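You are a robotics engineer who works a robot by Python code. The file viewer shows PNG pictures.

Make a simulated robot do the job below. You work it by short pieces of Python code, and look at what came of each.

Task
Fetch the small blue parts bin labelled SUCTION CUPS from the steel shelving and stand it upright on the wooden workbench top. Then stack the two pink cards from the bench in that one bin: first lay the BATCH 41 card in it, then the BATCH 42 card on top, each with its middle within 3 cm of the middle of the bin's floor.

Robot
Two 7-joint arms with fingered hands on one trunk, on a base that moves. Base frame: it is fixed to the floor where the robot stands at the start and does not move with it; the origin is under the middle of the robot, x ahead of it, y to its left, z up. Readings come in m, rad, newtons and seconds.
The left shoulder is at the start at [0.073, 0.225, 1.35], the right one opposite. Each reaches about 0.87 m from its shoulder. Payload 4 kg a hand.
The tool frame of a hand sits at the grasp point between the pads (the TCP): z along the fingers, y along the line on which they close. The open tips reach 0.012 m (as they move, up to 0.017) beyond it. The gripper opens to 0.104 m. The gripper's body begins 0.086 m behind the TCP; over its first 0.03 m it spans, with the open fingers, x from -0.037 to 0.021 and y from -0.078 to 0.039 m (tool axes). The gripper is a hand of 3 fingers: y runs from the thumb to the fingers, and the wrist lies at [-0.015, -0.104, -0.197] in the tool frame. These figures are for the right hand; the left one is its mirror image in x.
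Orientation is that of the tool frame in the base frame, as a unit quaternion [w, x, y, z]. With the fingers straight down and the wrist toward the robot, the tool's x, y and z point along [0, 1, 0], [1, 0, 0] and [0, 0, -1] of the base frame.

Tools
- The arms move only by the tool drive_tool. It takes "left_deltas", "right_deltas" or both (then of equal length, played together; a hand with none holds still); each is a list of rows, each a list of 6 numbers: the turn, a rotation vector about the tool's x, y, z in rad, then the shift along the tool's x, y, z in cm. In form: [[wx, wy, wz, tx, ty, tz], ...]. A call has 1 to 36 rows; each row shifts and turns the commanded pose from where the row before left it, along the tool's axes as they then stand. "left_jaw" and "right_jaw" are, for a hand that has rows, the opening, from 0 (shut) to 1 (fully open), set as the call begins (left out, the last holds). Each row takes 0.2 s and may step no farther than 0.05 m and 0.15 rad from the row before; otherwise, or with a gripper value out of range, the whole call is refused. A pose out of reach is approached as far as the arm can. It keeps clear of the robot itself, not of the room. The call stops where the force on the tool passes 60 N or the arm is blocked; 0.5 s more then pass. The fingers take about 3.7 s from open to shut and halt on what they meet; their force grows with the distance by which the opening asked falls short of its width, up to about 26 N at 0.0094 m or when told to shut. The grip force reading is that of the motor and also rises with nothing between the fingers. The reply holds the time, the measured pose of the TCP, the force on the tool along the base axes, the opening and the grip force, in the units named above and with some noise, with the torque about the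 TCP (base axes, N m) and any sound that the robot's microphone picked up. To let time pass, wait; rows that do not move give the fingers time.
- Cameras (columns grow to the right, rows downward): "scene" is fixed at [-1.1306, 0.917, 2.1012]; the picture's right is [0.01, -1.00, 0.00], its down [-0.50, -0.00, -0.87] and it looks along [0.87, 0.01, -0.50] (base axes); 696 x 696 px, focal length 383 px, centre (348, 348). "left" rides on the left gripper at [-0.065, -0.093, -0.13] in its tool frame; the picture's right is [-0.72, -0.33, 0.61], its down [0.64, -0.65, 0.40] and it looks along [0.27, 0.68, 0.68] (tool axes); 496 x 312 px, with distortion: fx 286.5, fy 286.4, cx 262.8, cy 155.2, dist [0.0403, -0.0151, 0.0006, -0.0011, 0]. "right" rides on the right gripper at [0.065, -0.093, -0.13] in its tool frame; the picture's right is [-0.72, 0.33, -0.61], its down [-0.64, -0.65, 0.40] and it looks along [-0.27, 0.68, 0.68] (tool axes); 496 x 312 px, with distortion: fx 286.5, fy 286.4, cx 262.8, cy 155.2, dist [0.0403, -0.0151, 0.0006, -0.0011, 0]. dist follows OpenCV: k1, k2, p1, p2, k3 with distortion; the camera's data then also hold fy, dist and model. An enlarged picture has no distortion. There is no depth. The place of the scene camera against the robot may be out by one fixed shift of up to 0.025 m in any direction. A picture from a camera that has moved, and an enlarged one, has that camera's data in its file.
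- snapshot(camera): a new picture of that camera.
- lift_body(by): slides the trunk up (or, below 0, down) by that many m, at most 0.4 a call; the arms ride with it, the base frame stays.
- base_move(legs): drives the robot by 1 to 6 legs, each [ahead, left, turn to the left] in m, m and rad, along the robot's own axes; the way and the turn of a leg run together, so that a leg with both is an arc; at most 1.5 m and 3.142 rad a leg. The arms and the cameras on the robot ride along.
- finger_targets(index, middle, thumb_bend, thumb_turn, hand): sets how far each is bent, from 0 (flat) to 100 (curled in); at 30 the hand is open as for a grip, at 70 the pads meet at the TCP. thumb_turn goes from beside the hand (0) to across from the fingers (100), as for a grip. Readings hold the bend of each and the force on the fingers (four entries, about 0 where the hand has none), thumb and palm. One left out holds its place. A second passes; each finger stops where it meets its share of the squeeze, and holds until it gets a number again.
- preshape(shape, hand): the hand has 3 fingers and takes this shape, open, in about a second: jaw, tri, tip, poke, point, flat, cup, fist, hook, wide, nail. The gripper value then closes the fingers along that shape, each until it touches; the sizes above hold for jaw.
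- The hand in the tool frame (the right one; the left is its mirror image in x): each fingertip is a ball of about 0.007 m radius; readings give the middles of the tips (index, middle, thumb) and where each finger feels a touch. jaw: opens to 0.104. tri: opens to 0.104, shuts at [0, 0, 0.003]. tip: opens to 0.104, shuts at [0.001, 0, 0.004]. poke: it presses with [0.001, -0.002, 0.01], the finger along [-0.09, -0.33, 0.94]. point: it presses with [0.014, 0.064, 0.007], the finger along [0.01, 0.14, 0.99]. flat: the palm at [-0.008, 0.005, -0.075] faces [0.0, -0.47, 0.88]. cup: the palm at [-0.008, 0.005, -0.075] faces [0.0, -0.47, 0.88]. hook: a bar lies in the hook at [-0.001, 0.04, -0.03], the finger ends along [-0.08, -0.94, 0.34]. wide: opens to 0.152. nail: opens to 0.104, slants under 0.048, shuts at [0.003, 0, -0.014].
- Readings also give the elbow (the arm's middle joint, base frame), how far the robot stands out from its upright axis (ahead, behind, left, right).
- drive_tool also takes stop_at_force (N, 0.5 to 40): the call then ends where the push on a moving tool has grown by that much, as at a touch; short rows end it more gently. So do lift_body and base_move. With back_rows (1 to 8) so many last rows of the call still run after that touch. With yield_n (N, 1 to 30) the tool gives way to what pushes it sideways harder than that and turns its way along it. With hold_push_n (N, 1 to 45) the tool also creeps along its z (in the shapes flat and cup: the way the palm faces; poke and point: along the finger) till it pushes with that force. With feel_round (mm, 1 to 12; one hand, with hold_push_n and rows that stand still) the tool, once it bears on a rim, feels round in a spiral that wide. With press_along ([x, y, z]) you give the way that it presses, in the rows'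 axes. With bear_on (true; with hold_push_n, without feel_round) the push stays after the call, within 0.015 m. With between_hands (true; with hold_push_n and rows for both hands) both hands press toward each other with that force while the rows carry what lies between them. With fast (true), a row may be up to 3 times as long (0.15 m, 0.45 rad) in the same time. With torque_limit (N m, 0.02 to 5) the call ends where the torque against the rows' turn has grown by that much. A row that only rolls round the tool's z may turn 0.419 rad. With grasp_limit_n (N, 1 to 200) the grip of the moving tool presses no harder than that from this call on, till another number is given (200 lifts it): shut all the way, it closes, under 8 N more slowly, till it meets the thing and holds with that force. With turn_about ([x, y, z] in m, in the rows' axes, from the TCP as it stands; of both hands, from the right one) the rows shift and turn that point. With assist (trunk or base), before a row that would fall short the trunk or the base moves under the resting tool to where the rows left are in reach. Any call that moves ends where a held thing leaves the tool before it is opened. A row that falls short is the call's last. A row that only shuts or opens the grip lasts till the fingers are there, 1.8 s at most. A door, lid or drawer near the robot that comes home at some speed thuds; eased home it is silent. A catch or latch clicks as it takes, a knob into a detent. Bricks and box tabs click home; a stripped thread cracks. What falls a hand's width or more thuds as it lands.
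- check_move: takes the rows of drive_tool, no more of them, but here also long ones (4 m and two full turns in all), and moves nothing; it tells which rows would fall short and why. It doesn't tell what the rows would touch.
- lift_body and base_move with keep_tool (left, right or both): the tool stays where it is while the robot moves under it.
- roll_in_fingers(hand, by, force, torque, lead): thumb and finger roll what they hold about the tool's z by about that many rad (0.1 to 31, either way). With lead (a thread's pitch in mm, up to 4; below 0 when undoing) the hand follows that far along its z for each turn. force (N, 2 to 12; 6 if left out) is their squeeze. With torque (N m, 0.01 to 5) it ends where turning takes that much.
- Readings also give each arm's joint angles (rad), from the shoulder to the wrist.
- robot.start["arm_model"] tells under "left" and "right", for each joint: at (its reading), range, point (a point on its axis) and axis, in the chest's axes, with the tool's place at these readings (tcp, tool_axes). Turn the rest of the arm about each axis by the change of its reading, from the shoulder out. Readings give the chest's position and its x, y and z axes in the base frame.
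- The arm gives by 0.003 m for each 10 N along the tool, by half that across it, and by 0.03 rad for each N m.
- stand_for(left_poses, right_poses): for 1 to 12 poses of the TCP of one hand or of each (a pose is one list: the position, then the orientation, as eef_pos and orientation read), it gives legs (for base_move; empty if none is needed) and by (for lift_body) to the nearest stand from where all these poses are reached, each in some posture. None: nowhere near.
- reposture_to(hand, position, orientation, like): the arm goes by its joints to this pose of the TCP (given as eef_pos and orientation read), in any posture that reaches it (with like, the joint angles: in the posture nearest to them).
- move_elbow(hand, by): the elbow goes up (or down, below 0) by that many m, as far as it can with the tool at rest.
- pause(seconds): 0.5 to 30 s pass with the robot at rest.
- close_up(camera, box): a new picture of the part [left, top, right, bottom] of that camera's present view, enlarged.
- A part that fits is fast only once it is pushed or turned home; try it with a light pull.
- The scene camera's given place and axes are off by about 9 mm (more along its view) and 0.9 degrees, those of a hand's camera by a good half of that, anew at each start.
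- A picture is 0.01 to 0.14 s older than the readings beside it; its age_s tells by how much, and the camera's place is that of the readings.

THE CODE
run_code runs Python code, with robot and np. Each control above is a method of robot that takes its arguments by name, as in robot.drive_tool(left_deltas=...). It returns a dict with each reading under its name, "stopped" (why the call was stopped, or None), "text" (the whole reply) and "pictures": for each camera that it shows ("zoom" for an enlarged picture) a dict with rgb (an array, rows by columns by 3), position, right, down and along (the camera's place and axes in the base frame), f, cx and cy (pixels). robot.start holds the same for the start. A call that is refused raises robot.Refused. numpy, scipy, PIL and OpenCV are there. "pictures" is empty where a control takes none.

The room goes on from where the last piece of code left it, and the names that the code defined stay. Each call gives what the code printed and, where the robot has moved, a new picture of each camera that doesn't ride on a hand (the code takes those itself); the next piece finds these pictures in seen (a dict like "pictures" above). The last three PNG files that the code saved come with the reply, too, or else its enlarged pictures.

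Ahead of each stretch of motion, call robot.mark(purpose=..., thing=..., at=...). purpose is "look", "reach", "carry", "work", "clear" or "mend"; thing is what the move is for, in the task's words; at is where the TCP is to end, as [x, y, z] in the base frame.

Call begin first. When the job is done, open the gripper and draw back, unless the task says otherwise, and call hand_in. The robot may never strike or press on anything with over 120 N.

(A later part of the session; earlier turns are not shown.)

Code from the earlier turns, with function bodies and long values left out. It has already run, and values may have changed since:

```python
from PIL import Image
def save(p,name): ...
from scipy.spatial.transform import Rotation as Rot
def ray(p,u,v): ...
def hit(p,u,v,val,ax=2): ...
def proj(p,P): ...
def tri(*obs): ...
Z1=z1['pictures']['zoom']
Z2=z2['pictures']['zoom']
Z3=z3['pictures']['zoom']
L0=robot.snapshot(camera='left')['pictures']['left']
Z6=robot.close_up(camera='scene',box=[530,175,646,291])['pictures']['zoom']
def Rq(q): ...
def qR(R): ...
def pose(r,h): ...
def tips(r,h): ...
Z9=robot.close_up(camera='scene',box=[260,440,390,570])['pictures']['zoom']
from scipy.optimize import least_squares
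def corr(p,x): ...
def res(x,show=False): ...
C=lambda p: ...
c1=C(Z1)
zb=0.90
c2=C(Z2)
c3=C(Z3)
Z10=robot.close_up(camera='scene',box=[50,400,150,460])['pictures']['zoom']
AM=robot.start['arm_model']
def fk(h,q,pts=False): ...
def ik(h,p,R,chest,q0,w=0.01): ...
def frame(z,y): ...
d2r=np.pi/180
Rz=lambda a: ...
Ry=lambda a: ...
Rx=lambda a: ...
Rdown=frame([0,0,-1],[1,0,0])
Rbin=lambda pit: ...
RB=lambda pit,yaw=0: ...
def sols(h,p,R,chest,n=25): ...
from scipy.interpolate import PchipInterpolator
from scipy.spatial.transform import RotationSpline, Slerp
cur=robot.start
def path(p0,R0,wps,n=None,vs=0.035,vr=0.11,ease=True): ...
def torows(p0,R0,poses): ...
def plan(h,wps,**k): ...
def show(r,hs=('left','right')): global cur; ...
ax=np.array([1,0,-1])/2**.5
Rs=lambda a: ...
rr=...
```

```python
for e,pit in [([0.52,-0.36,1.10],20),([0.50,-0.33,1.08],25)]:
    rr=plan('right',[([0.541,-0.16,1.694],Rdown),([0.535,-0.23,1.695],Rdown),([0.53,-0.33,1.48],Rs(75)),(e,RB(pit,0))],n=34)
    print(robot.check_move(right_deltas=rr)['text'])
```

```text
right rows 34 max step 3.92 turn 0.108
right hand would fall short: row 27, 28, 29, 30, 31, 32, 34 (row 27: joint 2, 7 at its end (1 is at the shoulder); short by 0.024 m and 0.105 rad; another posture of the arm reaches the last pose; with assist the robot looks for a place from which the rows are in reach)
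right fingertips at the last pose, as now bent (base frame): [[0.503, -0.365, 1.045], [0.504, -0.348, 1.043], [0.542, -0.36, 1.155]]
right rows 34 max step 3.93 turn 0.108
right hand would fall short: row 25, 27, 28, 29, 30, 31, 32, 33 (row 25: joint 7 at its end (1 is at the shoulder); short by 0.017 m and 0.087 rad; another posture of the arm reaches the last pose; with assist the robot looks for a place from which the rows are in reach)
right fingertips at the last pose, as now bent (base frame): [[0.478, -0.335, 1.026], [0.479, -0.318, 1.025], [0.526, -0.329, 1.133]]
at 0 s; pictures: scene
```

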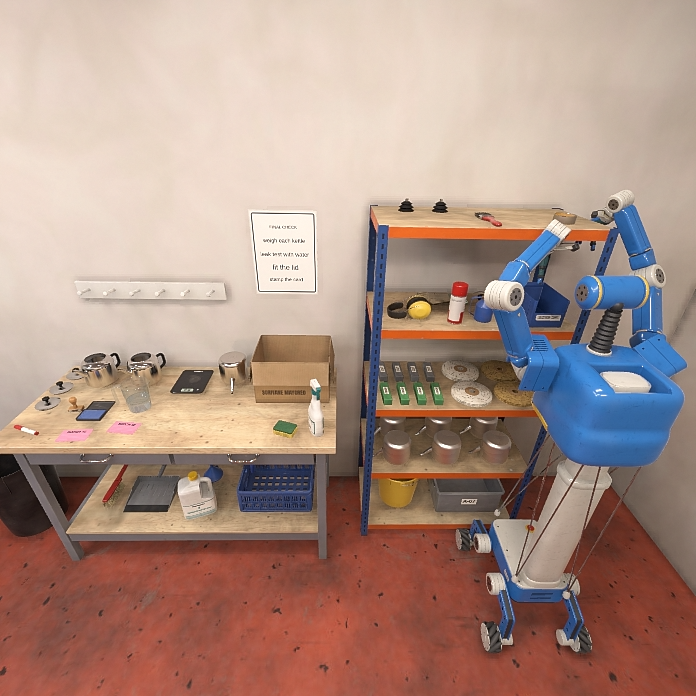

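```python
def sim(h,wps,q=None,p0=None,R0=None,chest=None,n=20,every=2):
    if p0 is None: p0,R0=pose(cur,h)
    if q is None: q=np.array(cur[h+'_joint angles'])
    if chest is None: chest=np.array(cur['chest position'])
    for i,(p,R) in enumerate(path(np.array(p0),R0,wps,n=n)):
        q,e=ik(h,p,R,np.array(chest),q,w=0.03)
        if i%every==0 or i==n-1 or e>0.02: print(i,p.round(2),q.round(2),'e',round(e,3),'elbow',(fk(h,q,True)[2][3]+chest).round(2))
    return q
q=sim('right',[([0.541,-0.16,1.694],Rdown),([0.535,-0.23,1.695],Rdown),([0.53,-0.33,1.48],Rs(75)),([0.5,-0.33,1.08],RB(0,20))])
print();q=sim('right',[([0.48,0.15,0.9],RB(0,10))],q=q,p0=[0.5,-0.33,1.08],R0=RB(0,20),n=8)
print();q2=sim('right',[([0.5,-0.1,1.1],RB(10,0)),([0.63,-0.28,0.96],RB(33,0))],q=q,p0=[0.48,0.15,0.9],R0=RB(0,10),n=12)
print();q2=sim('right',[([0.5,-0.1,1.1],RB(10,15)),([0.63,-0.22,0.96],RB(33,20))],q=q,p0=[0.48,0.15,0.9],R0=RB(0,10),n=12)
```

```text
0 [ 0.54 -0.15  1.69] [ 2.32  0.78 -0.97  0.72  1.37 -1.99  0.45] e 0.0 elbow [ 0.29 -0.27  1.62]
2 [ 0.53 -0.24  1.69] [ 2.33  0.97 -1.11  0.78  1.5  -1.96  0.41] e 0.0 elbow [ 0.27 -0.33  1.62]
4 [ 0.53 -0.28  1.66] [ 2.26  1.22 -1.18  1.04  1.67 -1.86  0.79] e 0.0 elbow [ 0.25 -0.4   1.59]
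6 [ 0.53 -0.31  1.59] [ 2.12  1.5  -1.23  1.4   1.8  -1.67  1.19] e 0.0 elbow [ 0.2  -0.47  1.54]
8 [ 0.53 -0.33  1.52] [ 1.96  1.75 -1.27  1.72  1.85 -1.41  1.56] e 0.0 elbow [ 0.15 -0.51  1.5 ]
10 [ 0.53 -0.33  1.45] [ 1.82  1.92 -1.33  1.97  1.85 -1.15  1.92] e 0.0 elbow [ 0.1  -0.52  1.48]
12 [ 0.52 -0.33  1.37] [ 1.67  2.04 -1.43  2.16  1.8  -0.87  2.27] e 0.0 elbow [ 0.07 -0.52  1.47]
14 [ 0.52 -0.33  1.28] [ 1.48  2.08 -1.56  2.3   1.58 -0.55  2.7 ] e 0.001 elbow [ 0.05 -0.52  1.46]
16 [ 0.51 -0.33  1.19] [ 2.17  2.09 -2.57  2.27  1.33 -0.33  3.  ] e 0.156 elbow [ 0.06 -0.53  1.42]
17 [ 0.51 -0.33  1.14] [ 1.94  1.92 -2.57  2.2   1.5  -0.03  3.  ] e 0.297 elbow [ 0.1  -0.53  1.45]
18 [ 0.5  -0.33  1.1 ] [ 1.75  1.71 -2.57  2.27  2.48  0.42  2.19] e 0.004 elbow [ 0.16 -0.52  1.45]
19 [ 0.5  -0.33  1.08] [ 1.53  1.69 -2.38  2.25  2.46  0.46  2.25] e 0.0 elbow [ 0.17 -0.52  1.44]

0 [ 0.5  -0.3   1.07] [ 1.43  1.61 -2.28  2.29  2.56  0.57  2.16] e 0.001 elbow [ 0.19 -0.52  1.42]
2 [ 0.49 -0.17  1.02] [ 1.19  1.12 -2.04  2.29  2.86  1.08  2.02] e 0.001 elbow [ 0.31 -0.46  1.33]
3 [ 0.49 -0.09  0.99] [ 0.48  0.84 -1.3   2.17  2.86  1.15  1.42] e 0.055 elbow [ 0.22 -0.43  1.15]
4 [ 0.49 -0.01  0.96] [ 0.46  0.55 -1.29  1.99  2.82  1.25  1.35] e 0.0 elbow [ 0.23 -0.36  1.1 ]
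6 [0.48 0.12 0.91] [ 0.38  0.05 -1.25  1.49  2.62  1.22  1.33] e 0.0 elbow [ 0.2  -0.21  1.05]
7 [0.48 0.15 0.9 ] [ 0.35 -0.06 -1.22  1.35  2.55  1.17  1.33] e 0.0 elbow [ 0.19 -0.17  1.05]

0 [0.48 0.13 0.92] [ 0.29 -0.02 -1.16  1.49  2.56  1.22  1.22] e 0.0 elbow [ 0.17 -0.19  1.05]
2 [0.48 0.05 1.02] [ 0.18  0.07 -0.96  1.96  2.66  1.45  0.87] e 0.0 elbow [ 0.15 -0.22  1.04]
4 [ 0.49 -0.04  1.09] [ 0.09  0.04 -0.71  2.23  2.74  1.62  0.56] e 0.001 elbow [ 0.12 -0.22  1.03]
6 [ 0.5  -0.12  1.1 ] [ 0.05 -0.03 -0.41  2.33  2.86  1.72  0.29] e 0.001 elbow [ 0.11 -0.2   1.03]
8 [ 0.55 -0.2   1.06] [ 0.17 -0.31  0.1   2.14  2.86  1.72 -0.21] e 0.001 elbow [ 0.15 -0.13  1.05]
10 [ 0.62 -0.27  0.98] [ 0.42 -0.28  0.48  1.73  2.86  1.62 -0.38] e 0.0 elbow [ 0.22 -0.14  1.07]
11 [ 0.63 -0.28  0.96] [ 0.47 -0.24  0.54  1.62  2.86  1.58 -0.4 ] e 0.0 elbow [ 0.23 -0.15  1.08]

0 [0.48 0.13 0.92] [ 0.3  -0.01 -1.16  1.5   2.57  1.21  1.21] e 0.0 elbow [ 0.17 -0.19  1.05]
2 [0.48 0.05 1.02] [ 0.19  0.14 -0.96  2.    2.74  1.4   0.82] e 0.001 elbow [ 0.15 -0.24  1.04]
4 [ 0.49 -0.03  1.08] [-0.03 -0.01 -0.61  2.28  2.86  1.49  0.26] e 0.002 elbow [ 0.09 -0.2   1.03]
6 [ 0.5 -0.1  1.1] [-0.13 -0.4  -0.25  2.36  2.86  1.58 -0.34] e 0.055 elbow [ 0.07 -0.09  1.06]
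7 [ 0.52 -0.14  1.09] [ 0.02 -0.4  -0.09  2.31  2.86  1.71 -0.42] e 0.121 elbow [ 0.11 -0.1   1.06]
8 [ 0.55 -0.17  1.06] [ 0.18 -0.4   0.12  2.16  2.86  1.77 -0.52] e 0.15 elbow [ 0.15 -0.1   1.06]
9 [ 0.58 -0.19  1.02] [ 0.35 -0.4   0.37  1.94  2.86  1.73 -0.66] e 0.097 elbow [ 0.19 -0.1   1.08]
10 [ 0.62 -0.21  0.98] [ 0.47 -0.39  0.57  1.74  2.86  1.65 -0.76] e 0.001 elbow [ 0.22 -0.11  1.09]
11 [ 0.63 -0.22  0.96] [ 0.51 -0.34  0.6   1.62  2.86  1.61 -0.76] e 0.0 elbow [ 0.23 -0.12  1.09]
at 0 s; pictures: none, as the robot has not moved
```

```python
W=[([0.541,-0.16,1.694],Rdown),([0.535,-0.24,1.695],Rdown),([0.53,-0.37,1.48],Rs(-70)),([0.52,-0.30,1.06],RB(15,15))]
q=sim('right',W)
p0,R0=pose(cur,'right')
print(np.array([np.r_[p+R@[-0.015,-0.104,-0.197],p+R@[0.065,-0.093,-0.13]] for p,R in path(p0,R0,W,n=14)]).round(2))
rr=plan('right',W,n=34)
print(robot.check_move(right_deltas=rr)['text'])
print();q=sim('right',[([0.48,0.15,0.9],RB(0,10))],q=q,p0=W[-1][0],R0=W[-1][1],n=8)
print();q2=sim('right',[([0.5,-0.1,1.05],RB(15,0)),([0.63,-0.28,0.96],RB(33,0))],q=q,p0=[0.48,0.15,0.9],R0=RB(0,10),n=12)
```

```text
0 [ 0.54 -0.16  1.69] [ 2.32  0.78 -0.97  0.72  1.37 -1.99  0.45] e 0.0 elbow [ 0.29 -0.27  1.62]
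2 [ 0.53 -0.26  1.69] [ 2.34  0.98 -1.13  0.76  1.48 -1.96  0.21] e 0.0 elbow [ 0.27 -0.33  1.62]
4 [ 0.53 -0.32  1.64] [ 2.26  1.23 -1.24  1.12  1.6  -1.85 -0.09] e 0.0 elbow [ 0.25 -0.4   1.59]
6 [ 0.53 -0.36  1.55] [ 2.12  1.49 -1.3   1.57  1.63 -1.66 -0.33] e 0.0 elbow [ 0.21 -0.47  1.54]
8 [ 0.53 -0.37  1.46] [ 1.98  1.67 -1.34  1.91  1.56 -1.45 -0.58] e 0.0 elbow [ 0.17 -0.5   1.51]
10 [ 0.53 -0.37  1.39] [ 1.83  1.81 -1.38  2.16  1.48 -1.21 -0.87] e 0.0 elbow [ 0.14 -0.52  1.48]
12 [ 0.53 -0.36  1.31] [ 1.65  1.9  -1.46  2.32  1.32 -0.96 -1.17] e 0.0 elbow [ 0.11 -0.52  1.47]
14 [ 0.52 -0.35  1.23] [ 1.45  1.91 -1.55  2.39  1.08 -0.75 -1.44] e 0.0 elbow [ 0.11 -0.53  1.46]
16 [ 0.52 -0.33  1.15] [ 1.25  1.81 -1.62  2.37  0.77 -0.62 -1.64] e 0.0 elbow [ 0.14 -0.53  1.44]
18 [ 0.52 -0.31  1.07] [ 1.1   1.65 -1.65  2.29  0.53 -0.59 -1.82] e 0.0 elbow [ 0.18 -0.53  1.41]
19 [ 0.52 -0.3   1.06] [ 1.07  1.61 -1.65  2.27  0.49 -0.6  -1.86] e 0.0 elbow [ 0.18 -0.53  1.4 ]
[[ 0.44 -0.18  1.89  0.45 -0.1   1.82]
 [ 0.43 -0.26  1.89  0.44 -0.18  1.82]
 [ 0.43 -0.29  1.87  0.43 -0.22  1.79]
 [ 0.43 -0.31  1.81  0.41 -0.26  1.72]
 [ 0.42 -0.32  1.73  0.39 -0.3   1.63]
 [ 0.41 -0.31  1.66  0.38 -0.32  1.56]
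 [ 0.39 -0.32  1.59  0.37 -0.35  1.49]
 [ 0.38 -0.32  1.53  0.37 -0.37  1.44]
 [ 0.37 -0.33  1.46  0.37 -0.4   1.38]
 [ 0.36 -0.34  1.4   0.38 -0.41  1.33]
 [ 0.35 -0.34  1.34  0.4  -0.42  1.28]
 [ 0.35 -0.34  1.28  0.42 -0.41  1.24]
 [ 0.36 -0.33  1.23  0.43 -0.4   1.2 ]
 [ 0.36 -0.33  1.21  0.44 -0.39  1.18]]
right rows 34 max step 4.09 turn 0.115
every row is in reach
right fingertips at the last pose, as now bent (base frame): [[0.51, -0.309, 1.003], [0.507, -0.292, 1.002], [0.537, -0.296, 1.117]]

0 [ 0.52 -0.27  1.05] [ 1.02  1.54 -1.6   2.29  0.4  -0.68 -1.77] e 0.0 elbow [ 0.2  -0.52  1.38]
2 [ 0.51 -0.15  1.01] [ 0.88  1.08 -1.54  2.26  0.12 -1.1  -1.57] e 0.0 elbow [ 0.28 -0.46  1.27]
4 [ 0.49 -0.    0.95] [ 0.8   0.55 -1.56  1.95 -0.07 -1.36 -1.5 ] e 0.0 elbow [ 0.31 -0.34  1.16]
6 [0.48 0.12 0.91] [ 0.74  0.1  -1.58  1.48 -0.21 -1.36 -1.45] e 0.0 elbow [ 0.29 -0.2   1.11]
7 [0.48 0.15 0.9 ] [ 0.72  0.01 -1.57  1.36 -0.25 -1.33 -1.44] e 0.0 elbow [ 0.28 -0.17  1.1 ]

0 [0.48 0.13 0.92] [ 0.72  0.08 -1.54  1.48 -0.23 -1.38 -1.49] e 0.0 elbow [ 0.29 -0.2   1.1 ]
2 [0.48 0.05 0.99] [ 0.74  0.33 -1.41  1.91 -0.07 -1.57 -1.61] e 0.0 elbow [ 0.3  -0.27  1.12]
4 [ 0.49 -0.04  1.04] [ 0.76  0.59 -1.27  2.18  0.15 -1.65 -1.65] e 0.0 elbow [ 0.31 -0.35  1.16]
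6 [ 0.5  -0.12  1.05] [ 0.76  0.86 -1.17  2.28  0.39 -1.55 -1.67] e 0.0 elbow [ 0.29 -0.42  1.21]
8 [ 0.55 -0.2   1.02] [ 0.79  1.07 -1.12  2.11  0.68 -1.27 -1.86] e 0.0 elbow [ 0.27 -0.47  1.26]
10 [ 0.62 -0.27  0.97] [ 0.83  1.06 -1.16  1.74  0.92 -1.06 -2.17] e 0.0 elbow [ 0.28 -0.46  1.26]
11 [ 0.63 -0.28  0.96] [ 0.85  1.04 -1.18  1.64  0.98 -1.03 -2.25] e 0.0 elbow [ 0.29 -0.46  1.26]
at 0 s; pictures: scene
```

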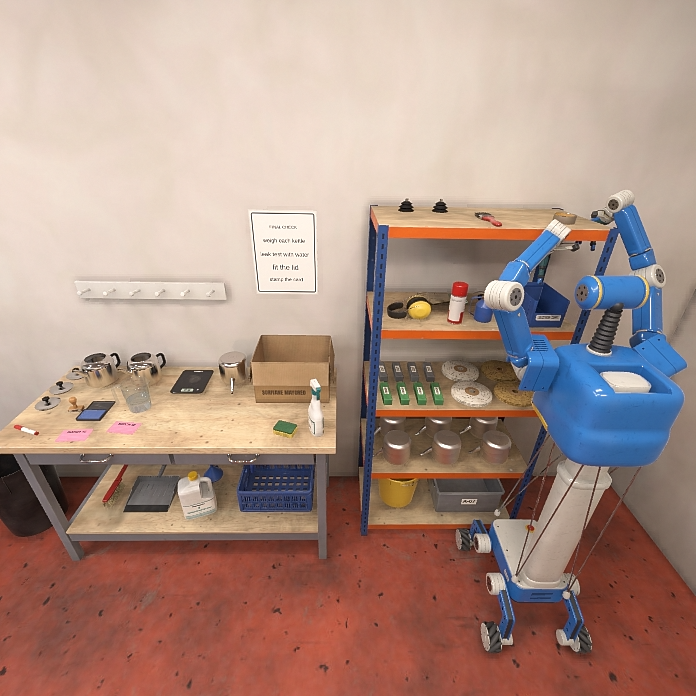

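```python
robot.mark(purpose='reach',thing='blue parts bin labelled SUCTION CUPS',at=[0.09,0.10,1.60])
rr=plan('right',[([0.543,-0.155,1.694],Rdown),([0.535,-0.24,1.695],Rdown)],n=6)
r=show(robot.drive_tool(right_deltas=rr))
if r['stopped'] is None:
    r=show(robot.base_move(legs=[[-0.25,-0.06,0]]))
L1=robot.snapshot(camera='left')['pictures']['left'];R1=robot.snapshot(camera='right')['pictures']['right']
def both(a,b,name='a.png'): Image.fromarray(np.concatenate([a['rgb'],b['rgb']],0)).resize((992,1248),Image.LANCZOS).save(name)
both(L1,R1)
Z11=robot.close_up(camera='scene',box=[465,240,581,356])['pictures']['zoom'];save(Z11,'b.png')
```

```text
right rows 6 max step 2.53 turn 0.002
t 2.3 stopped None base [0.0003, -0.002, -0.004] chest [0.0023, -0.0007, 1.35]
left [0.3396 0.1562 1.6024] z [-0.001  0.001 -1.   ] y [ 1.     0.    -0.001] F [0.2, -0.3, -0.4] M [0.04, 0.02, 0.0] w 0.1036 gf 0.0 ff [0.0, 0.0, 0.1, 0.0, 0.1, 0.0] q [0.157, 2.559, 0.867, 1.644, 2.382, -1.597, 0.782] elbow [0.0574, 0.3815, 1.6302]
right [ 0.5335 -0.2401  1.6951] z [-0.004  0.001 -1.   ] y [ 1.    -0.001 -0.004] F [0.9, -0.3, -0.6] M [0.0, -0.01, 0.0] w 0.1034 gf 0.0 ff [0.0, 0.0, 0.1, 0.1, 0.1, 0.1] q [2.314, 0.949, -1.025, 0.761, 1.421, -1.993, 0.332] elbow [0.2742, -0.3231, 1.6185]
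  > right joints allow a turn about the tool's z of: [0.873, -0.698]
t 4.8 stopped None base [-0.2463, -0.0616, 0.003] chest [-0.2438, -0.0612, 1.3489]
left [0.0904 0.0978 1.6032] z [ 0.    -0.003 -1.   ] y [ 1.     0.008 -0.   ] F [-1.0, 0.3, 0.4] M [-0.02, -0.01, 0.01] w 0.1036 gf 0.1 ff [0.0, 0.0, 0.0, 0.1, 0.1, 0.0] q [0.159, 2.557, 0.867, 1.642, 2.381, -1.597, 0.78] elbow [-0.1895, 0.3232, 1.6271]
right [ 0.2884 -0.2982  1.6952] z [ 0.001  0.001 -1.   ] y [1.    0.008 0.001] F [-0.4, 0.6, 0.3] M [0.03, 0.0, -0.01] w 0.1038 gf 0.1 ff [0.1, 0.0, 0.0, 0.0, 0.0, 0.0] q [2.311, 0.955, -1.021, 0.775, 1.422, -1.991, 0.337] elbow [0.0327, -0.3862, 1.6219]
at 5 s; pictures: scene, a.png, b.png
```

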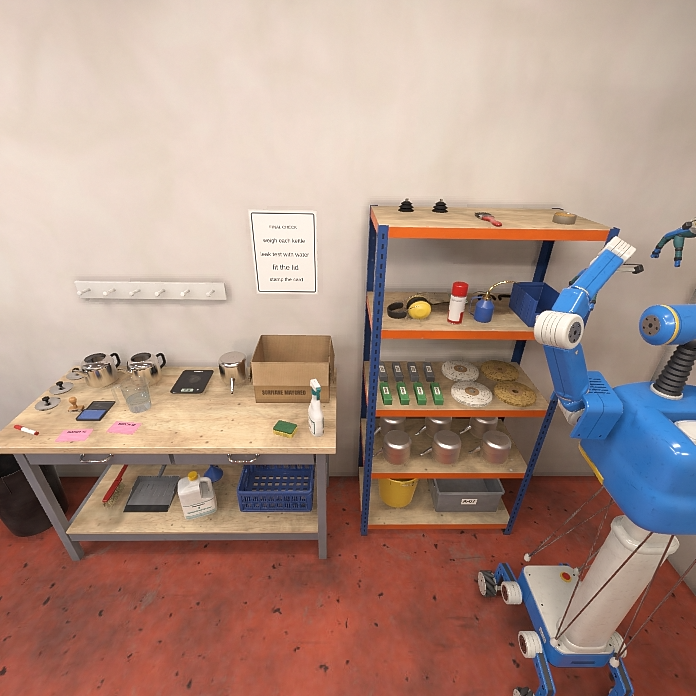

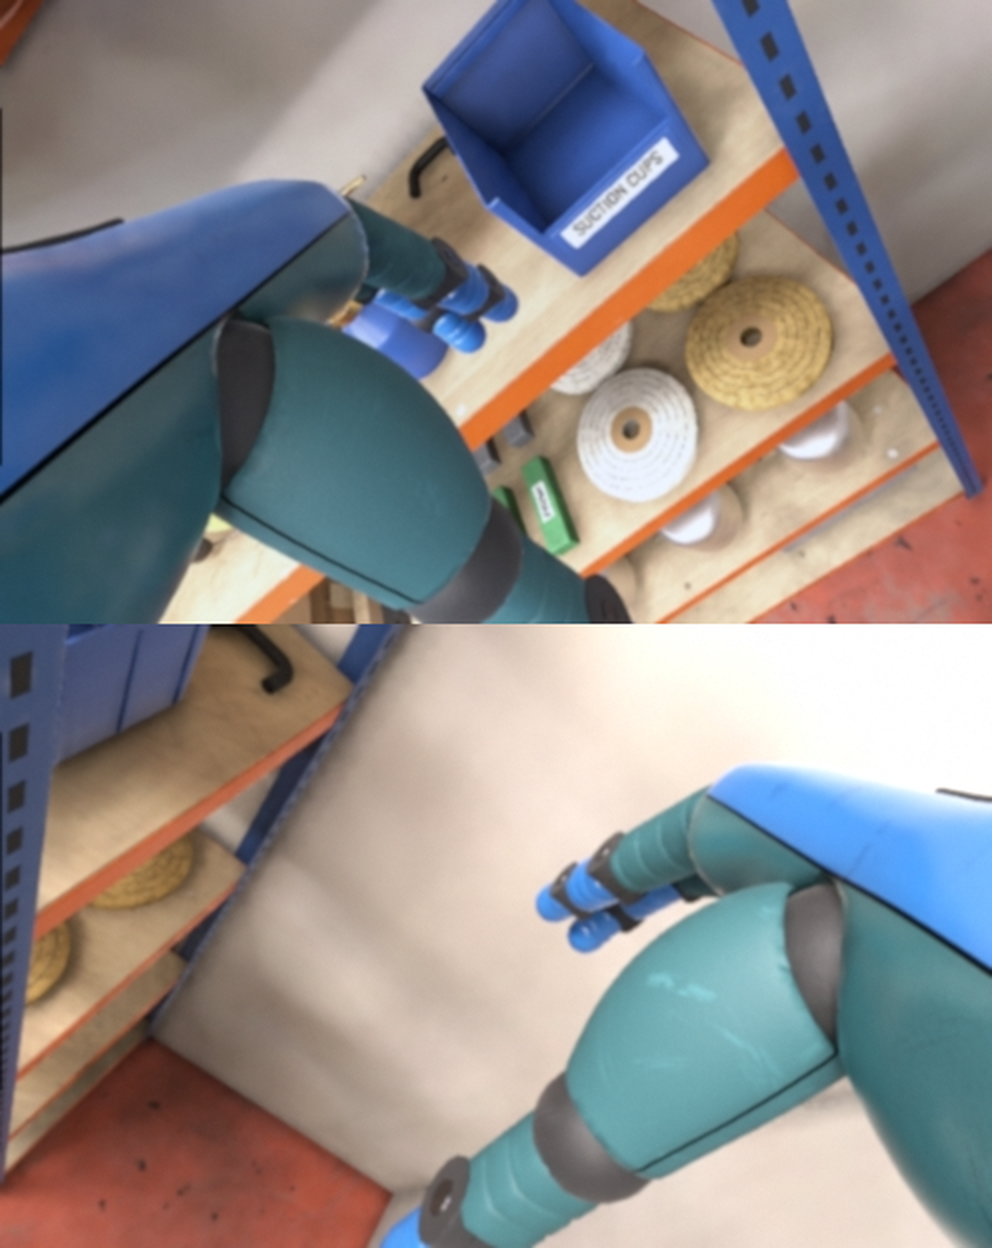

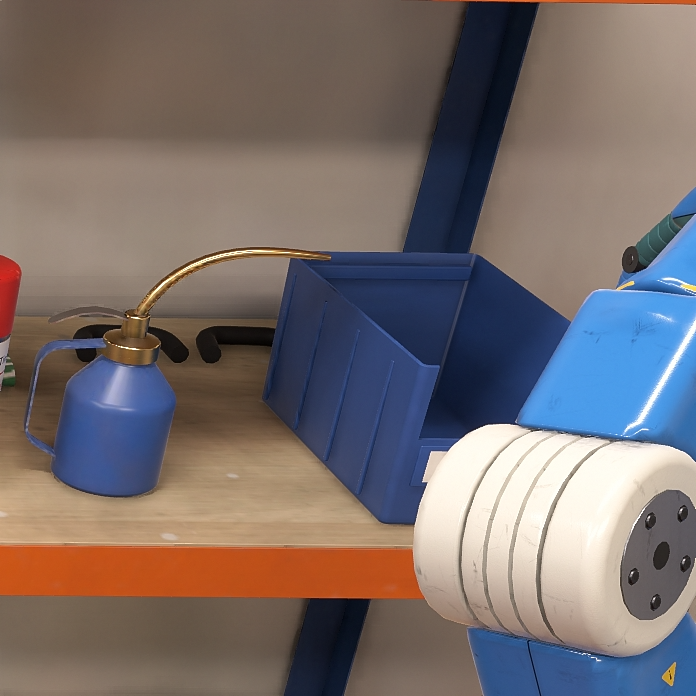

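```python
c11=C(Z11)
print('spout',tri((c11,331,257),(L0,527/2,368/2),(L1,366/2,176/2)))
print('BL top',tri((c11,292,252),(L0,552/2,166/2),(L1,422/2,88/2)))
print('FL top',tri((c11,421,365),(L0,762/2,435/2),(L1,488/2,209/2)))
print('FL bot',tri((c11,381,522),(L0,845/2,487/2),(L1,582/2,277/2)))
print('FR top',tri((c1,581,354),(L1,644/2,53/2)))
print('FR bot',tri((c1,527,507),(L1,711/2,160/2)))
print('BR top',tri((c11,478,254),(L0,730/2,-8/2)))
Z12=robot.close_up(camera='scene',box=[600,200,696,296])['pictures']['zoom'];save(Z12,'a.png')
for t in tips(cur,'right'): print(proj(C(Z12),t))
LZ=robot.close_up(camera='left',box=[190,0,400,140])['pictures']['zoom']
Image.fromarray(LZ['rgb']).resize((992,624),Image.LANCZOS).save('b.png')
```

```text
spout (array([0.3999, 0.1738, 1.5536]), [np.float64(0.0035518861886028857), np.float64(0.0017404357821403376), np.float64(0.0019094742680233843)])
BL top (array([0.5713, 0.1222, 1.4962]), [np.float64(0.004095778353384437), np.float64(0.0023554227772678038), np.float64(0.002431733170438064)])
FL top (array([0.3415, 0.1193, 1.4973]), [np.float64(0.0043147930312326275), np.float64(0.0025765710364160314), np.float64(0.0023287738489441126)])
FL bot (array([0.3428, 0.1149, 1.3766]), [np.float64(0.004510749529502272), np.float64(0.0032899817404812037), np.float64(0.0015806787620394197)])
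FR top (array([ 0.3425, -0.0258,  1.4992]), [np.float64(0.0031422332292410926), np.float64(0.00314223322924117)])
FR bot (array([ 0.3464, -0.0246,  1.3768]), [np.float64(0.0016962572171082338), np.float64(0.001696257217108265)])
BR top (array([ 0.5656, -0.0214,  1.5015]), [np.float64(0.0032094773668115873), np.float64(0.003209477366811592)])
[379.7466 409.924 ]
[407.9937 411.9716]
[554.9827 475.3605]
at 5 s; pictures: a.png, b.png
```

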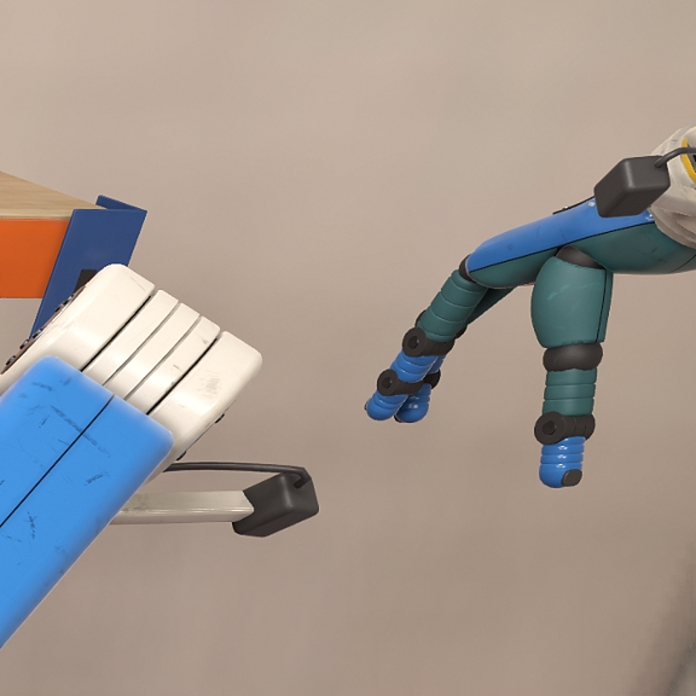

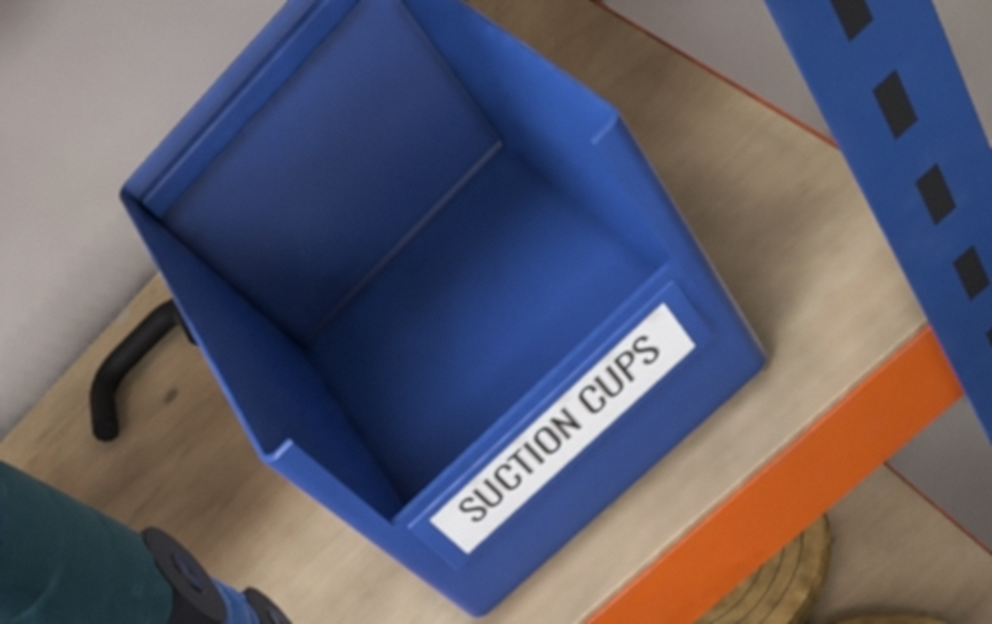

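```python
WL=[([0.27,0.108,1.49],Rbin(55))]
q=sim('left',WL+[([0.455,0.113,1.466],Rbin(55))],n=14)
WR=[([0.284,-0.43,1.48],Rs(-70)),([0.272,-0.36,1.07],RB(15,15))]
ll=plan('left',WL,n=28);rr=plan('right',WR,n=28)
print(robot.check_move(left_deltas=ll,right_deltas=rr)['text'])
print(robot.check_move(left_deltas=plan('left',WL+[([0.455,0.113,1.466],Rbin(55)),([0.455,0.10,1.51],Rbin(55))],n=34))['text'])
p0,R0=pose(cur,'left')
print(np.array([np.r_[p+R@[0.015,-0.104,-0.197],p+R@[-0.065,-0.093,-0.13]] for p,R in path(p0,R0,WL,n=8)]).round(2))
```

```text
0 [0.09 0.1  1.6 ] [ 0.12  2.52  0.94  1.68  2.31 -1.62  0.89] e 0.0 elbow [-0.18  0.33  1.62]
2 [0.1  0.1  1.57] [ 0.1   2.47  1.    1.83  2.16 -1.63  1.3 ] e 0.0 elbow [-0.18  0.34  1.62]
4 [0.14 0.1  1.54] [ 0.03  2.51  1.01  1.93  2.03 -1.63  1.73] e 0.0 elbow [-0.17  0.33  1.62]
6 [0.18 0.1  1.52] [-0.24  2.57  1.17  1.92  1.86 -1.73  2.17] e 0.001 elbow [-0.12  0.32  1.63]
7 [0.21 0.11 1.51] [-0.64  2.57  1.55  1.89  1.66 -1.93  2.39] e 0.053 elbow [-0.05  0.32  1.6 ]
8 [0.24 0.11 1.5 ] [-0.73  2.57  1.57  1.88  1.59 -1.92  2.55] e 0.211 elbow [-0.04  0.33  1.58]
9 [0.27 0.11 1.49] [-0.8   2.57  1.57  1.86  1.54 -1.89  2.68] e 0.377 elbow [-0.03  0.33  1.57]
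10 [0.32 0.11 1.48] [-0.88  2.57  1.57  1.8   1.44 -1.79  2.63] e 0.506 elbow [-0.02  0.33  1.56]
11 [0.38 0.11 1.47] [-0.98  2.57  1.57  1.73  1.34 -1.64  2.56] e 0.719 elbow [-0.    0.34  1.55]
12 [0.43 0.11 1.47] [-1.05  2.57  1.57  1.66  1.26 -1.51  2.52] e 0.924 elbow [0.   0.34 1.54]
13 [0.45 0.11 1.47] [-1.08  2.57  1.57  1.63  1.23 -1.44  2.5 ] e 1.029 elbow [0.01 0.34 1.53]
left rows 28 max step 0.81 turn 0.063
right rows 28 max step 2.99 turn 0.128
left hand would fall short: row 19, 20, 21, 22, 23, 24, 25, 26, 27 (row 19: joint 2 at its end (1 is at the shoulder); short by 0.007 m and 0.052 rad; another posture of the arm reaches the last pose; with assist the robot looks for a place from which the rows are in reach)
left fingertips at the last pose, as now bent (base frame): [[0.278, 0.167, 1.491], [0.264, 0.168, 1.481], [0.272, 0.05, 1.488]]
right fingertips at the last pose, as now bent (base frame): [[0.263, -0.368, 1.013], [0.26, -0.352, 1.012], [0.29, -0.355, 1.126]]
left rows 34 max step 3.23 turn 0.074
left hand would fall short: row 18, 19, 20, 21, 22, 23, 24, 25, 26, 27, 28, 29, 30, 31, 32, 33, 34 (row 18: joint 2, 6 at its end (1 is at the shoulder); short by 0.008 m and 0.052 rad; another posture of the arm reaches the last pose; with assist the robot looks for a place from which the rows are in reach)
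left fingertips at the last pose, as now bent (base frame): [[0.463, 0.158, 1.511], [0.45, 0.159, 1.501], [0.458, 0.041, 1.509]]
[[-0.01  0.11  1.79  0.01  0.03  1.73]
 [-0.    0.1   1.77  0.04  0.02  1.71]
 [ 0.02  0.08  1.74  0.08  0.01  1.69]
 [ 0.04  0.07  1.72  0.12  0.01  1.68]
 [ 0.07  0.04  1.69  0.16  0.01  1.66]
 [ 0.1   0.02  1.67  0.2   0.01  1.65]
 [ 0.13  0.01  1.65  0.23  0.01  1.64]
 [ 0.14  0.    1.64  0.25  0.01  1.63]]
at 5 s; pictures: scene
```

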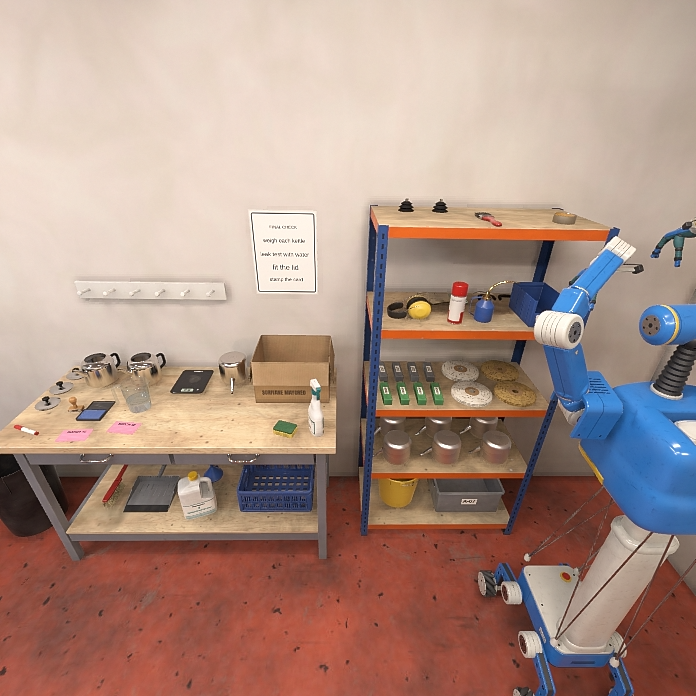

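```python
def allsols(h,p,R,chest,n=60,sep=0.25):
    rg=np.array(AM[h]['range']);rs=np.random.RandomState(1);out=[]
    for i in range(n):
        q,e=ik(h,np.array(p),R,np.array(chest),rs.uniform(rg[:,0],rg[:,1]),w=0.03)
        if e<0.02 and not any(np.abs(q-o).max()<sep for o in out): out.append(q)
    return sorted(out,key=lambda q:(q[5]>0,q[0]))
ch=np.array(cur['chest position']);qs=np.array(cur['left_joint angles'])
for dz in [0,0.15]:
    print('grasp dz',dz)
    for q in allsols('left',[0.455,0.113,1.49],Rbin(55),ch+[0,0,dz]): print(q.round(2),(fk('left',q,True)[2][3]+ch+[0,0,dz]).round(2))
print('pre')
for q in allsols('left',[0.22,0.108,1.50],Rbin(55),ch):
    T=np.array([fk('left',qs+(q-qs)*s)[0]+ch for s in np.linspace(0,1,21)])
    print(q.round(2),(fk('left',q,True)[2][3]+ch).round(2),T.min(0).round(2),T.max(0).round(2))
```

```text
grasp dz 0
[ 1.6  -0.02  0.33  1.11 -0.94 -2.01  1.4 ] [0.15 0.06 1.38]
[ 1.74 -0.24  0.8   1.12 -1.38 -1.77  1.29] [ 0.12 -0.    1.4 ]
[ 1.87 -0.32  1.09  1.12 -1.61 -1.63  1.28] [ 0.1  -0.03  1.42]
[ 1.91  0.72 -1.17  1.12  0.93 -2.01  2.28] [0.13 0.22 1.51]
[ 2.04  0.75 -1.43  1.13  1.16 -1.89  2.36] [0.11 0.22 1.55]
[ 2.31  0.72 -1.97  1.12  1.58 -1.63  2.41] [0.07 0.19 1.6 ]
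[ 2.42 -0.28  2.19  1.12 -2.41 -1.19  1.48] [ 0.04 -0.06  1.53]
[ 2.56  0.51 -2.56  1.11  2.1  -1.32  2.33] [0.03 0.13 1.64]
[ 1.6  -0.02  0.32  1.11  2.2   2.01 -1.74] [0.15 0.06 1.38]
[ 1.76 -0.25  0.83  1.12  1.73  1.76 -1.85] [ 0.12 -0.01  1.4 ]
[ 1.98  0.74 -1.31  1.13 -2.09  1.95 -0.81] [0.12 0.22 1.53]
[ 2.02 -0.36  1.4   1.13  1.32  1.49 -1.84] [ 0.08 -0.05  1.44]
[ 2.15  0.75 -1.65  1.13 -1.81  1.79 -0.75] [0.09 0.21 1.57]
[ 2.16 -0.37  1.66  1.13  1.15  1.39 -1.81] [ 0.07 -0.06  1.47]
[ 2.32  0.71 -1.99  1.12 -1.54  1.62 -0.73] [0.07 0.19 1.6 ]
[ 2.56  0.51 -2.57  1.11 -1.04  1.32 -0.82] [0.03 0.13 1.64]
grasp dz 0.15
[ 1.18 -0.04  0.09  1.41 -0.8  -2.01  1.53] [0.13 0.09 1.4 ]
[ 1.32 -0.4   0.61  1.42 -1.31 -1.67  1.33] [ 0.1  -0.01  1.42]
[ 1.57  0.74 -1.09  1.43  0.79 -2.01  2.51] [0.14 0.26 1.57]
[ 1.79  0.81 -1.43  1.44  1.07 -1.84  2.64] [0.13 0.26 1.63]
[ 1.96  0.81 -1.69  1.44  1.25 -1.69  2.71] [0.12 0.25 1.67]
[ 2.2   0.73 -2.08  1.43  1.52 -1.45  2.75] [0.09 0.21 1.72]
[ 2.43 -0.4   2.52  1.42 -2.51 -0.82  1.63] [ 0.02 -0.08  1.65]
[ 2.45  0.5  -2.57  1.42  1.93 -1.11  2.7 ] [0.06 0.13 1.77]
[ 1.18 -0.04  0.08  1.41  2.35  2.01 -1.61] [0.13 0.09 1.4 ]
[ 1.29 -0.36  0.53  1.42  1.9   1.72 -1.79] [ 0.1  -0.    1.41]
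[ 1.57  0.74 -1.08  1.43 -2.35  2.01 -0.64] [0.14 0.26 1.57]
[ 1.76  0.8  -1.39  1.44 -2.1   1.85 -0.51] [0.13 0.26 1.62]
[ 1.97  0.81 -1.71  1.44 -1.88  1.68 -0.43] [0.12 0.25 1.67]
[ 2.15  0.76 -2.    1.43 -1.68  1.51 -0.4 ] [0.1  0.22 1.71]
[ 2.38  0.59 -2.41  1.42 -1.36  1.22 -0.41] [0.07 0.16 1.76]
[ 2.43 -0.4   2.52  1.42  0.63  0.82 -1.51] [ 0.02 -0.08  1.65]
pre
[ 2.51  1.13 -1.67  1.98  1.75 -2.01  2.86] [-0.02  0.3   1.63] [0.09 0.1  1.48] [0.22 0.28 1.62]
[ 2.94  1.   -2.21  1.97  1.93 -1.66  2.76] [-0.1   0.26  1.68] [0.09 0.07 1.47] [0.22 0.26 1.62]
[ 2.51  1.13 -1.67  1.98 -1.4   2.01 -0.28] [-0.02  0.3   1.63] [ 0.09 -0.02  1.47] [0.22 0.31 1.86]
at 5 s; pictures: none, as the robot has not moved
```

```python
qpre,e=ik('left',np.array([0.25,0.108,1.495]),Rbin(52),ch,np.array([2.65,1.08,-1.9,1.98,1.85,-1.85,2.8]),w=0.03);print(qpre,e)
T=np.array([np.r_[fk('left',qs+(qpre-qs)*s)[0]+ch,fk('left',qs+(qpre-qs)*s,True)[2][5]+ch,fk('left',qs+(qpre-qs)*s,True)[2][3]+ch] for s in np.linspace(0,1,11)]);print(T.round(2))
q=sim('left',[([0.455,0.113,1.468],Rbin(52))],q=qpre,p0=[0.25,0.108,1.495],R0=Rbin(52),n=6)
print('down (robot relative)')
q=sim('left',[([0.66,0.25,1.40],Rbin(52)),([0.66,0.28,0.99],Rbin(52))],q=q,p0=[0.70,0.17,1.5],R0=Rbin(52),chest=np.array([0,0,1.35]),n=20)
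for z in [1.3,1.2,1.1,0.99]:
    print(z)
    for q in allsols('left',[0.66,0.25,z],Rbin(52),np.array([0,0,1.35]),n=40,sep=.3):
        if q[5]<0: print(q.round(2),(fk('left',q,True)[2][3]+[0,0,1.35]).round(2))
```

```text
[ 2.6382  1.0795 -1.9036  1.9524  1.7279 -1.8307  2.8502] 0.000298134729284513
[[ 0.09  0.1   1.6  -0.01  0.11  1.8  -0.19  0.32  1.63]
 [ 0.09  0.18  1.62 -0.03  0.2   1.8  -0.22  0.37  1.6 ]
 [ 0.1   0.24  1.61 -0.03  0.28  1.78 -0.22  0.41  1.56]
 [ 0.12  0.27  1.58 -0.01  0.34  1.75 -0.2   0.44  1.52]
 [ 0.15  0.28  1.55  0.03  0.36  1.72 -0.17  0.45  1.49]
 [ 0.19  0.25  1.52  0.08  0.34  1.7  -0.12  0.46  1.48]
 [ 0.22  0.21  1.5   0.12  0.28  1.69 -0.07  0.44  1.49]
 [ 0.24  0.16  1.48  0.14  0.21  1.68 -0.03  0.42  1.52]
 [ 0.25  0.12  1.47  0.15  0.13  1.67 -0.01  0.38  1.56]
 [ 0.25  0.1   1.47  0.13  0.05  1.66 -0.01  0.33  1.6 ]
 [ 0.25  0.11  1.5   0.12  0.    1.64 -0.04  0.28  1.65]]
0 [0.27 0.11 1.49] [ 2.6   1.06 -1.9   1.91  1.7  -1.82  2.83] e 0.0 elbow [-0.03  0.28  1.65]
2 [0.35 0.11 1.48] [ 2.45  0.95 -1.91  1.66  1.58 -1.73  2.72] e 0.0 elbow [0.02 0.26 1.63]
4 [0.44 0.11 1.47] [ 2.29  0.81 -1.9   1.33  1.49 -1.65  2.57] e 0.0 elbow [0.07 0.22 1.6 ]
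5 [0.46 0.11 1.47] [ 2.25  0.77 -1.88  1.25  1.47 -1.64  2.53] e 0.0 elbow [0.08 0.21 1.59]
down (robot relative)
0 [0.7  0.18 1.49] [ 2.27  0.78 -1.86  1.21  1.46 -1.67  2.48] e 0.0 elbow [0.32 0.28 1.6 ]
2 [0.68 0.22 1.46] [ 2.24  0.94 -1.86  1.45  1.41 -1.65  2.58] e 0.0 elbow [0.3  0.33 1.59]
4 [0.66 0.25 1.41] [ 2.17  1.06 -1.85  1.64  1.33 -1.63  2.66] e 0.0 elbow [0.3  0.37 1.57]
6 [0.66 0.26 1.36] [ 2.07  1.09 -1.83  1.72  1.25 -1.61  2.75] e 0.0 elbow [0.3  0.38 1.55]
8 [0.66 0.26 1.31] [ 1.94  1.1  -1.8   1.78  1.15 -1.59  2.83] e 0.0 elbow [0.32 0.39 1.52]
10 [0.66 0.27 1.25] [ 1.79  1.1  -1.76  1.81  1.04 -1.58  2.9 ] e 0.0 elbow [0.33 0.4  1.48]
12 [0.66 0.27 1.19] [ 1.62  1.07 -1.69  1.81  0.92 -1.58  2.95] e 0.0 elbow [0.34 0.41 1.44]
14 [0.66 0.28 1.13] [ 1.43  1.03 -1.61  1.77  0.77 -1.58  2.98] e 0.0 elbow [0.34 0.41 1.39]
16 [0.66 0.28 1.06] [ 1.22  0.95 -1.5   1.69  0.61 -1.58  2.97] e 0.0 elbow [0.34 0.41 1.33]
18 [0.66 0.28 1.  ] [ 1.02  0.86 -1.37  1.59  0.44 -1.56  2.93] e 0.0 elbow [0.33 0.4  1.27]
19 [0.66 0.28 0.99] [ 0.95  0.83 -1.3   1.56  0.37 -1.56  2.89] e 0.0 elbow [0.33 0.4  1.25]
1.3
[ 0.93  0.03  0.09  1.74 -0.76 -1.98  1.42] [0.35 0.19 1.18]
[ 1.08 -0.4   0.55  1.75 -1.2  -1.6   1.17] [0.32 0.06 1.21]
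[ 1.33  0.97 -0.96  1.77  0.7  -2.01  2.55] [0.35 0.4  1.37]
[ 1.89  1.07 -1.73  1.78  1.13 -1.64  2.84] [0.33 0.39 1.51]
[ 2.45  0.74 -2.57  1.75  1.57 -1.06  2.97] [0.29 0.27 1.62]
1.2
[ 0.7   0.05 -0.02  1.77 -0.68 -1.86  1.6 ] [0.3  0.21 1.12]
[ 0.74  0.35 -0.26  1.77 -0.33 -2.01  1.89] [0.32 0.29 1.15]
[ 0.79 -0.4   0.41  1.77 -1.09 -1.5   1.32] [0.28 0.08 1.15]
[ 0.97  0.79 -0.75  1.78  0.33 -2.01  2.45] [0.34 0.39 1.26]
[ 1.3   0.99 -1.22  1.79  0.71 -1.84  2.77] [0.35 0.41 1.36]
[ 1.7   1.01 -1.75  1.8   0.98 -1.59  2.99] [0.35 0.39 1.46]
1.1
[ 0.52  0.05 -0.09  1.7  -0.65 -1.69  1.78] [0.26 0.22 1.09]
[ 0.58  0.33 -0.34  1.7  -0.35 -1.83  2.04] [0.28 0.3  1.11]
[ 0.58 -0.4   0.35  1.7  -1.05 -1.34  1.48] [0.24 0.09 1.11]
[ 0.71  0.61 -0.63  1.71  0.01 -1.88  2.35] [0.3  0.36 1.17]
[ 1.32  0.93 -1.51  1.73  0.69 -1.65  2.98] [0.36 0.4  1.35]
[ 1.81  0.8  -2.19  1.72  1.04 -1.29 -3.  ] [0.38 0.33 1.46]
0.99
[ 0.4   0.05 -0.14  1.51 -0.67 -1.46  1.98] [0.22 0.22 1.07]
[ 0.45 -0.4   0.38  1.52 -1.08 -1.11  1.68] [0.21 0.1  1.09]
[ 0.57  0.49 -0.65  1.52 -0.16 -1.66  2.42] [0.27 0.34 1.12]
[ 1.08  0.79 -1.47  1.54  0.48 -1.56  3.  ] [0.35 0.38 1.27]
[ 1.44  0.73 -1.98  1.54  0.78 -1.36 -3.  ] [0.39 0.34 1.35]
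at 5 s; pictures: none, as the robot has not moved
```

```python
robot.mark(purpose='reach',thing='blue parts bin labelled SUCTION CUPS',at=[0.455,0.113,1.466])
r=show(robot.reposture_to(hand='left',position=[0.24,0.11,1.495],orientation=qR(Rbin(53)),like=[float(x) for x in qpre]))
L2=robot.snapshot(camera='left')['pictures']['left']
def big(p,name='a.png'): Image.fromarray(p['rgb']).resize((992,624),Image.LANCZOS).save(name)
big(L2)
Z13=robot.close_up(camera='scene',box=[480,210,640,370])['pictures']['zoom'];save(Z13,'b.png')
for P in [[0.3415,0.1193,1.4973],[0.5713,0.1222,1.4962],[0.3999,0.1738,1.5536],[0.3425,-0.0258,1.4992]]: print(proj(L2,P)*2)
```

```text
t 10.7 stopped None base [-0.2463, -0.0614, 0.003] chest [-0.2418, -0.0613, 1.348]
left [0.2392 0.1093 1.4956] z [ 0.602  0.004 -0.799] y [-0.001  1.     0.004] F [-0.2, -0.7, 0.2] M [0.01, 0.0, -0.02] w 0.1036 gf 0.1 ff [0.1, 0.1, 0.0, 0.1, 0.1, 0.1] q [2.702, 1.079, -1.944, 1.972, 1.777, -1.815, 2.84] elbow [-0.0524, 0.2853, 1.6566]
right [ 0.2905 -0.2985  1.6942] z [ 0.  0. -1.] y [1.    0.006 0.   ] F [0.1, -0.4, -0.1] M [-0.01, 0.01, 0.0] w 0.1038 gf 0.1 ff [0.0, 0.1, 0.0, 0.1, 0.0, 0.1] q [2.311, 0.956, -1.019, 0.778, 1.424, -1.993, 0.339] elbow [0.0327, -0.3862, 1.6219]
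[805.7096 303.0522]
[1276.1524  151.8382]
[893.0375  41.8946]
[1368.2414  847.5906]
at 11 s; pictures: scene, a.png, b.png
```

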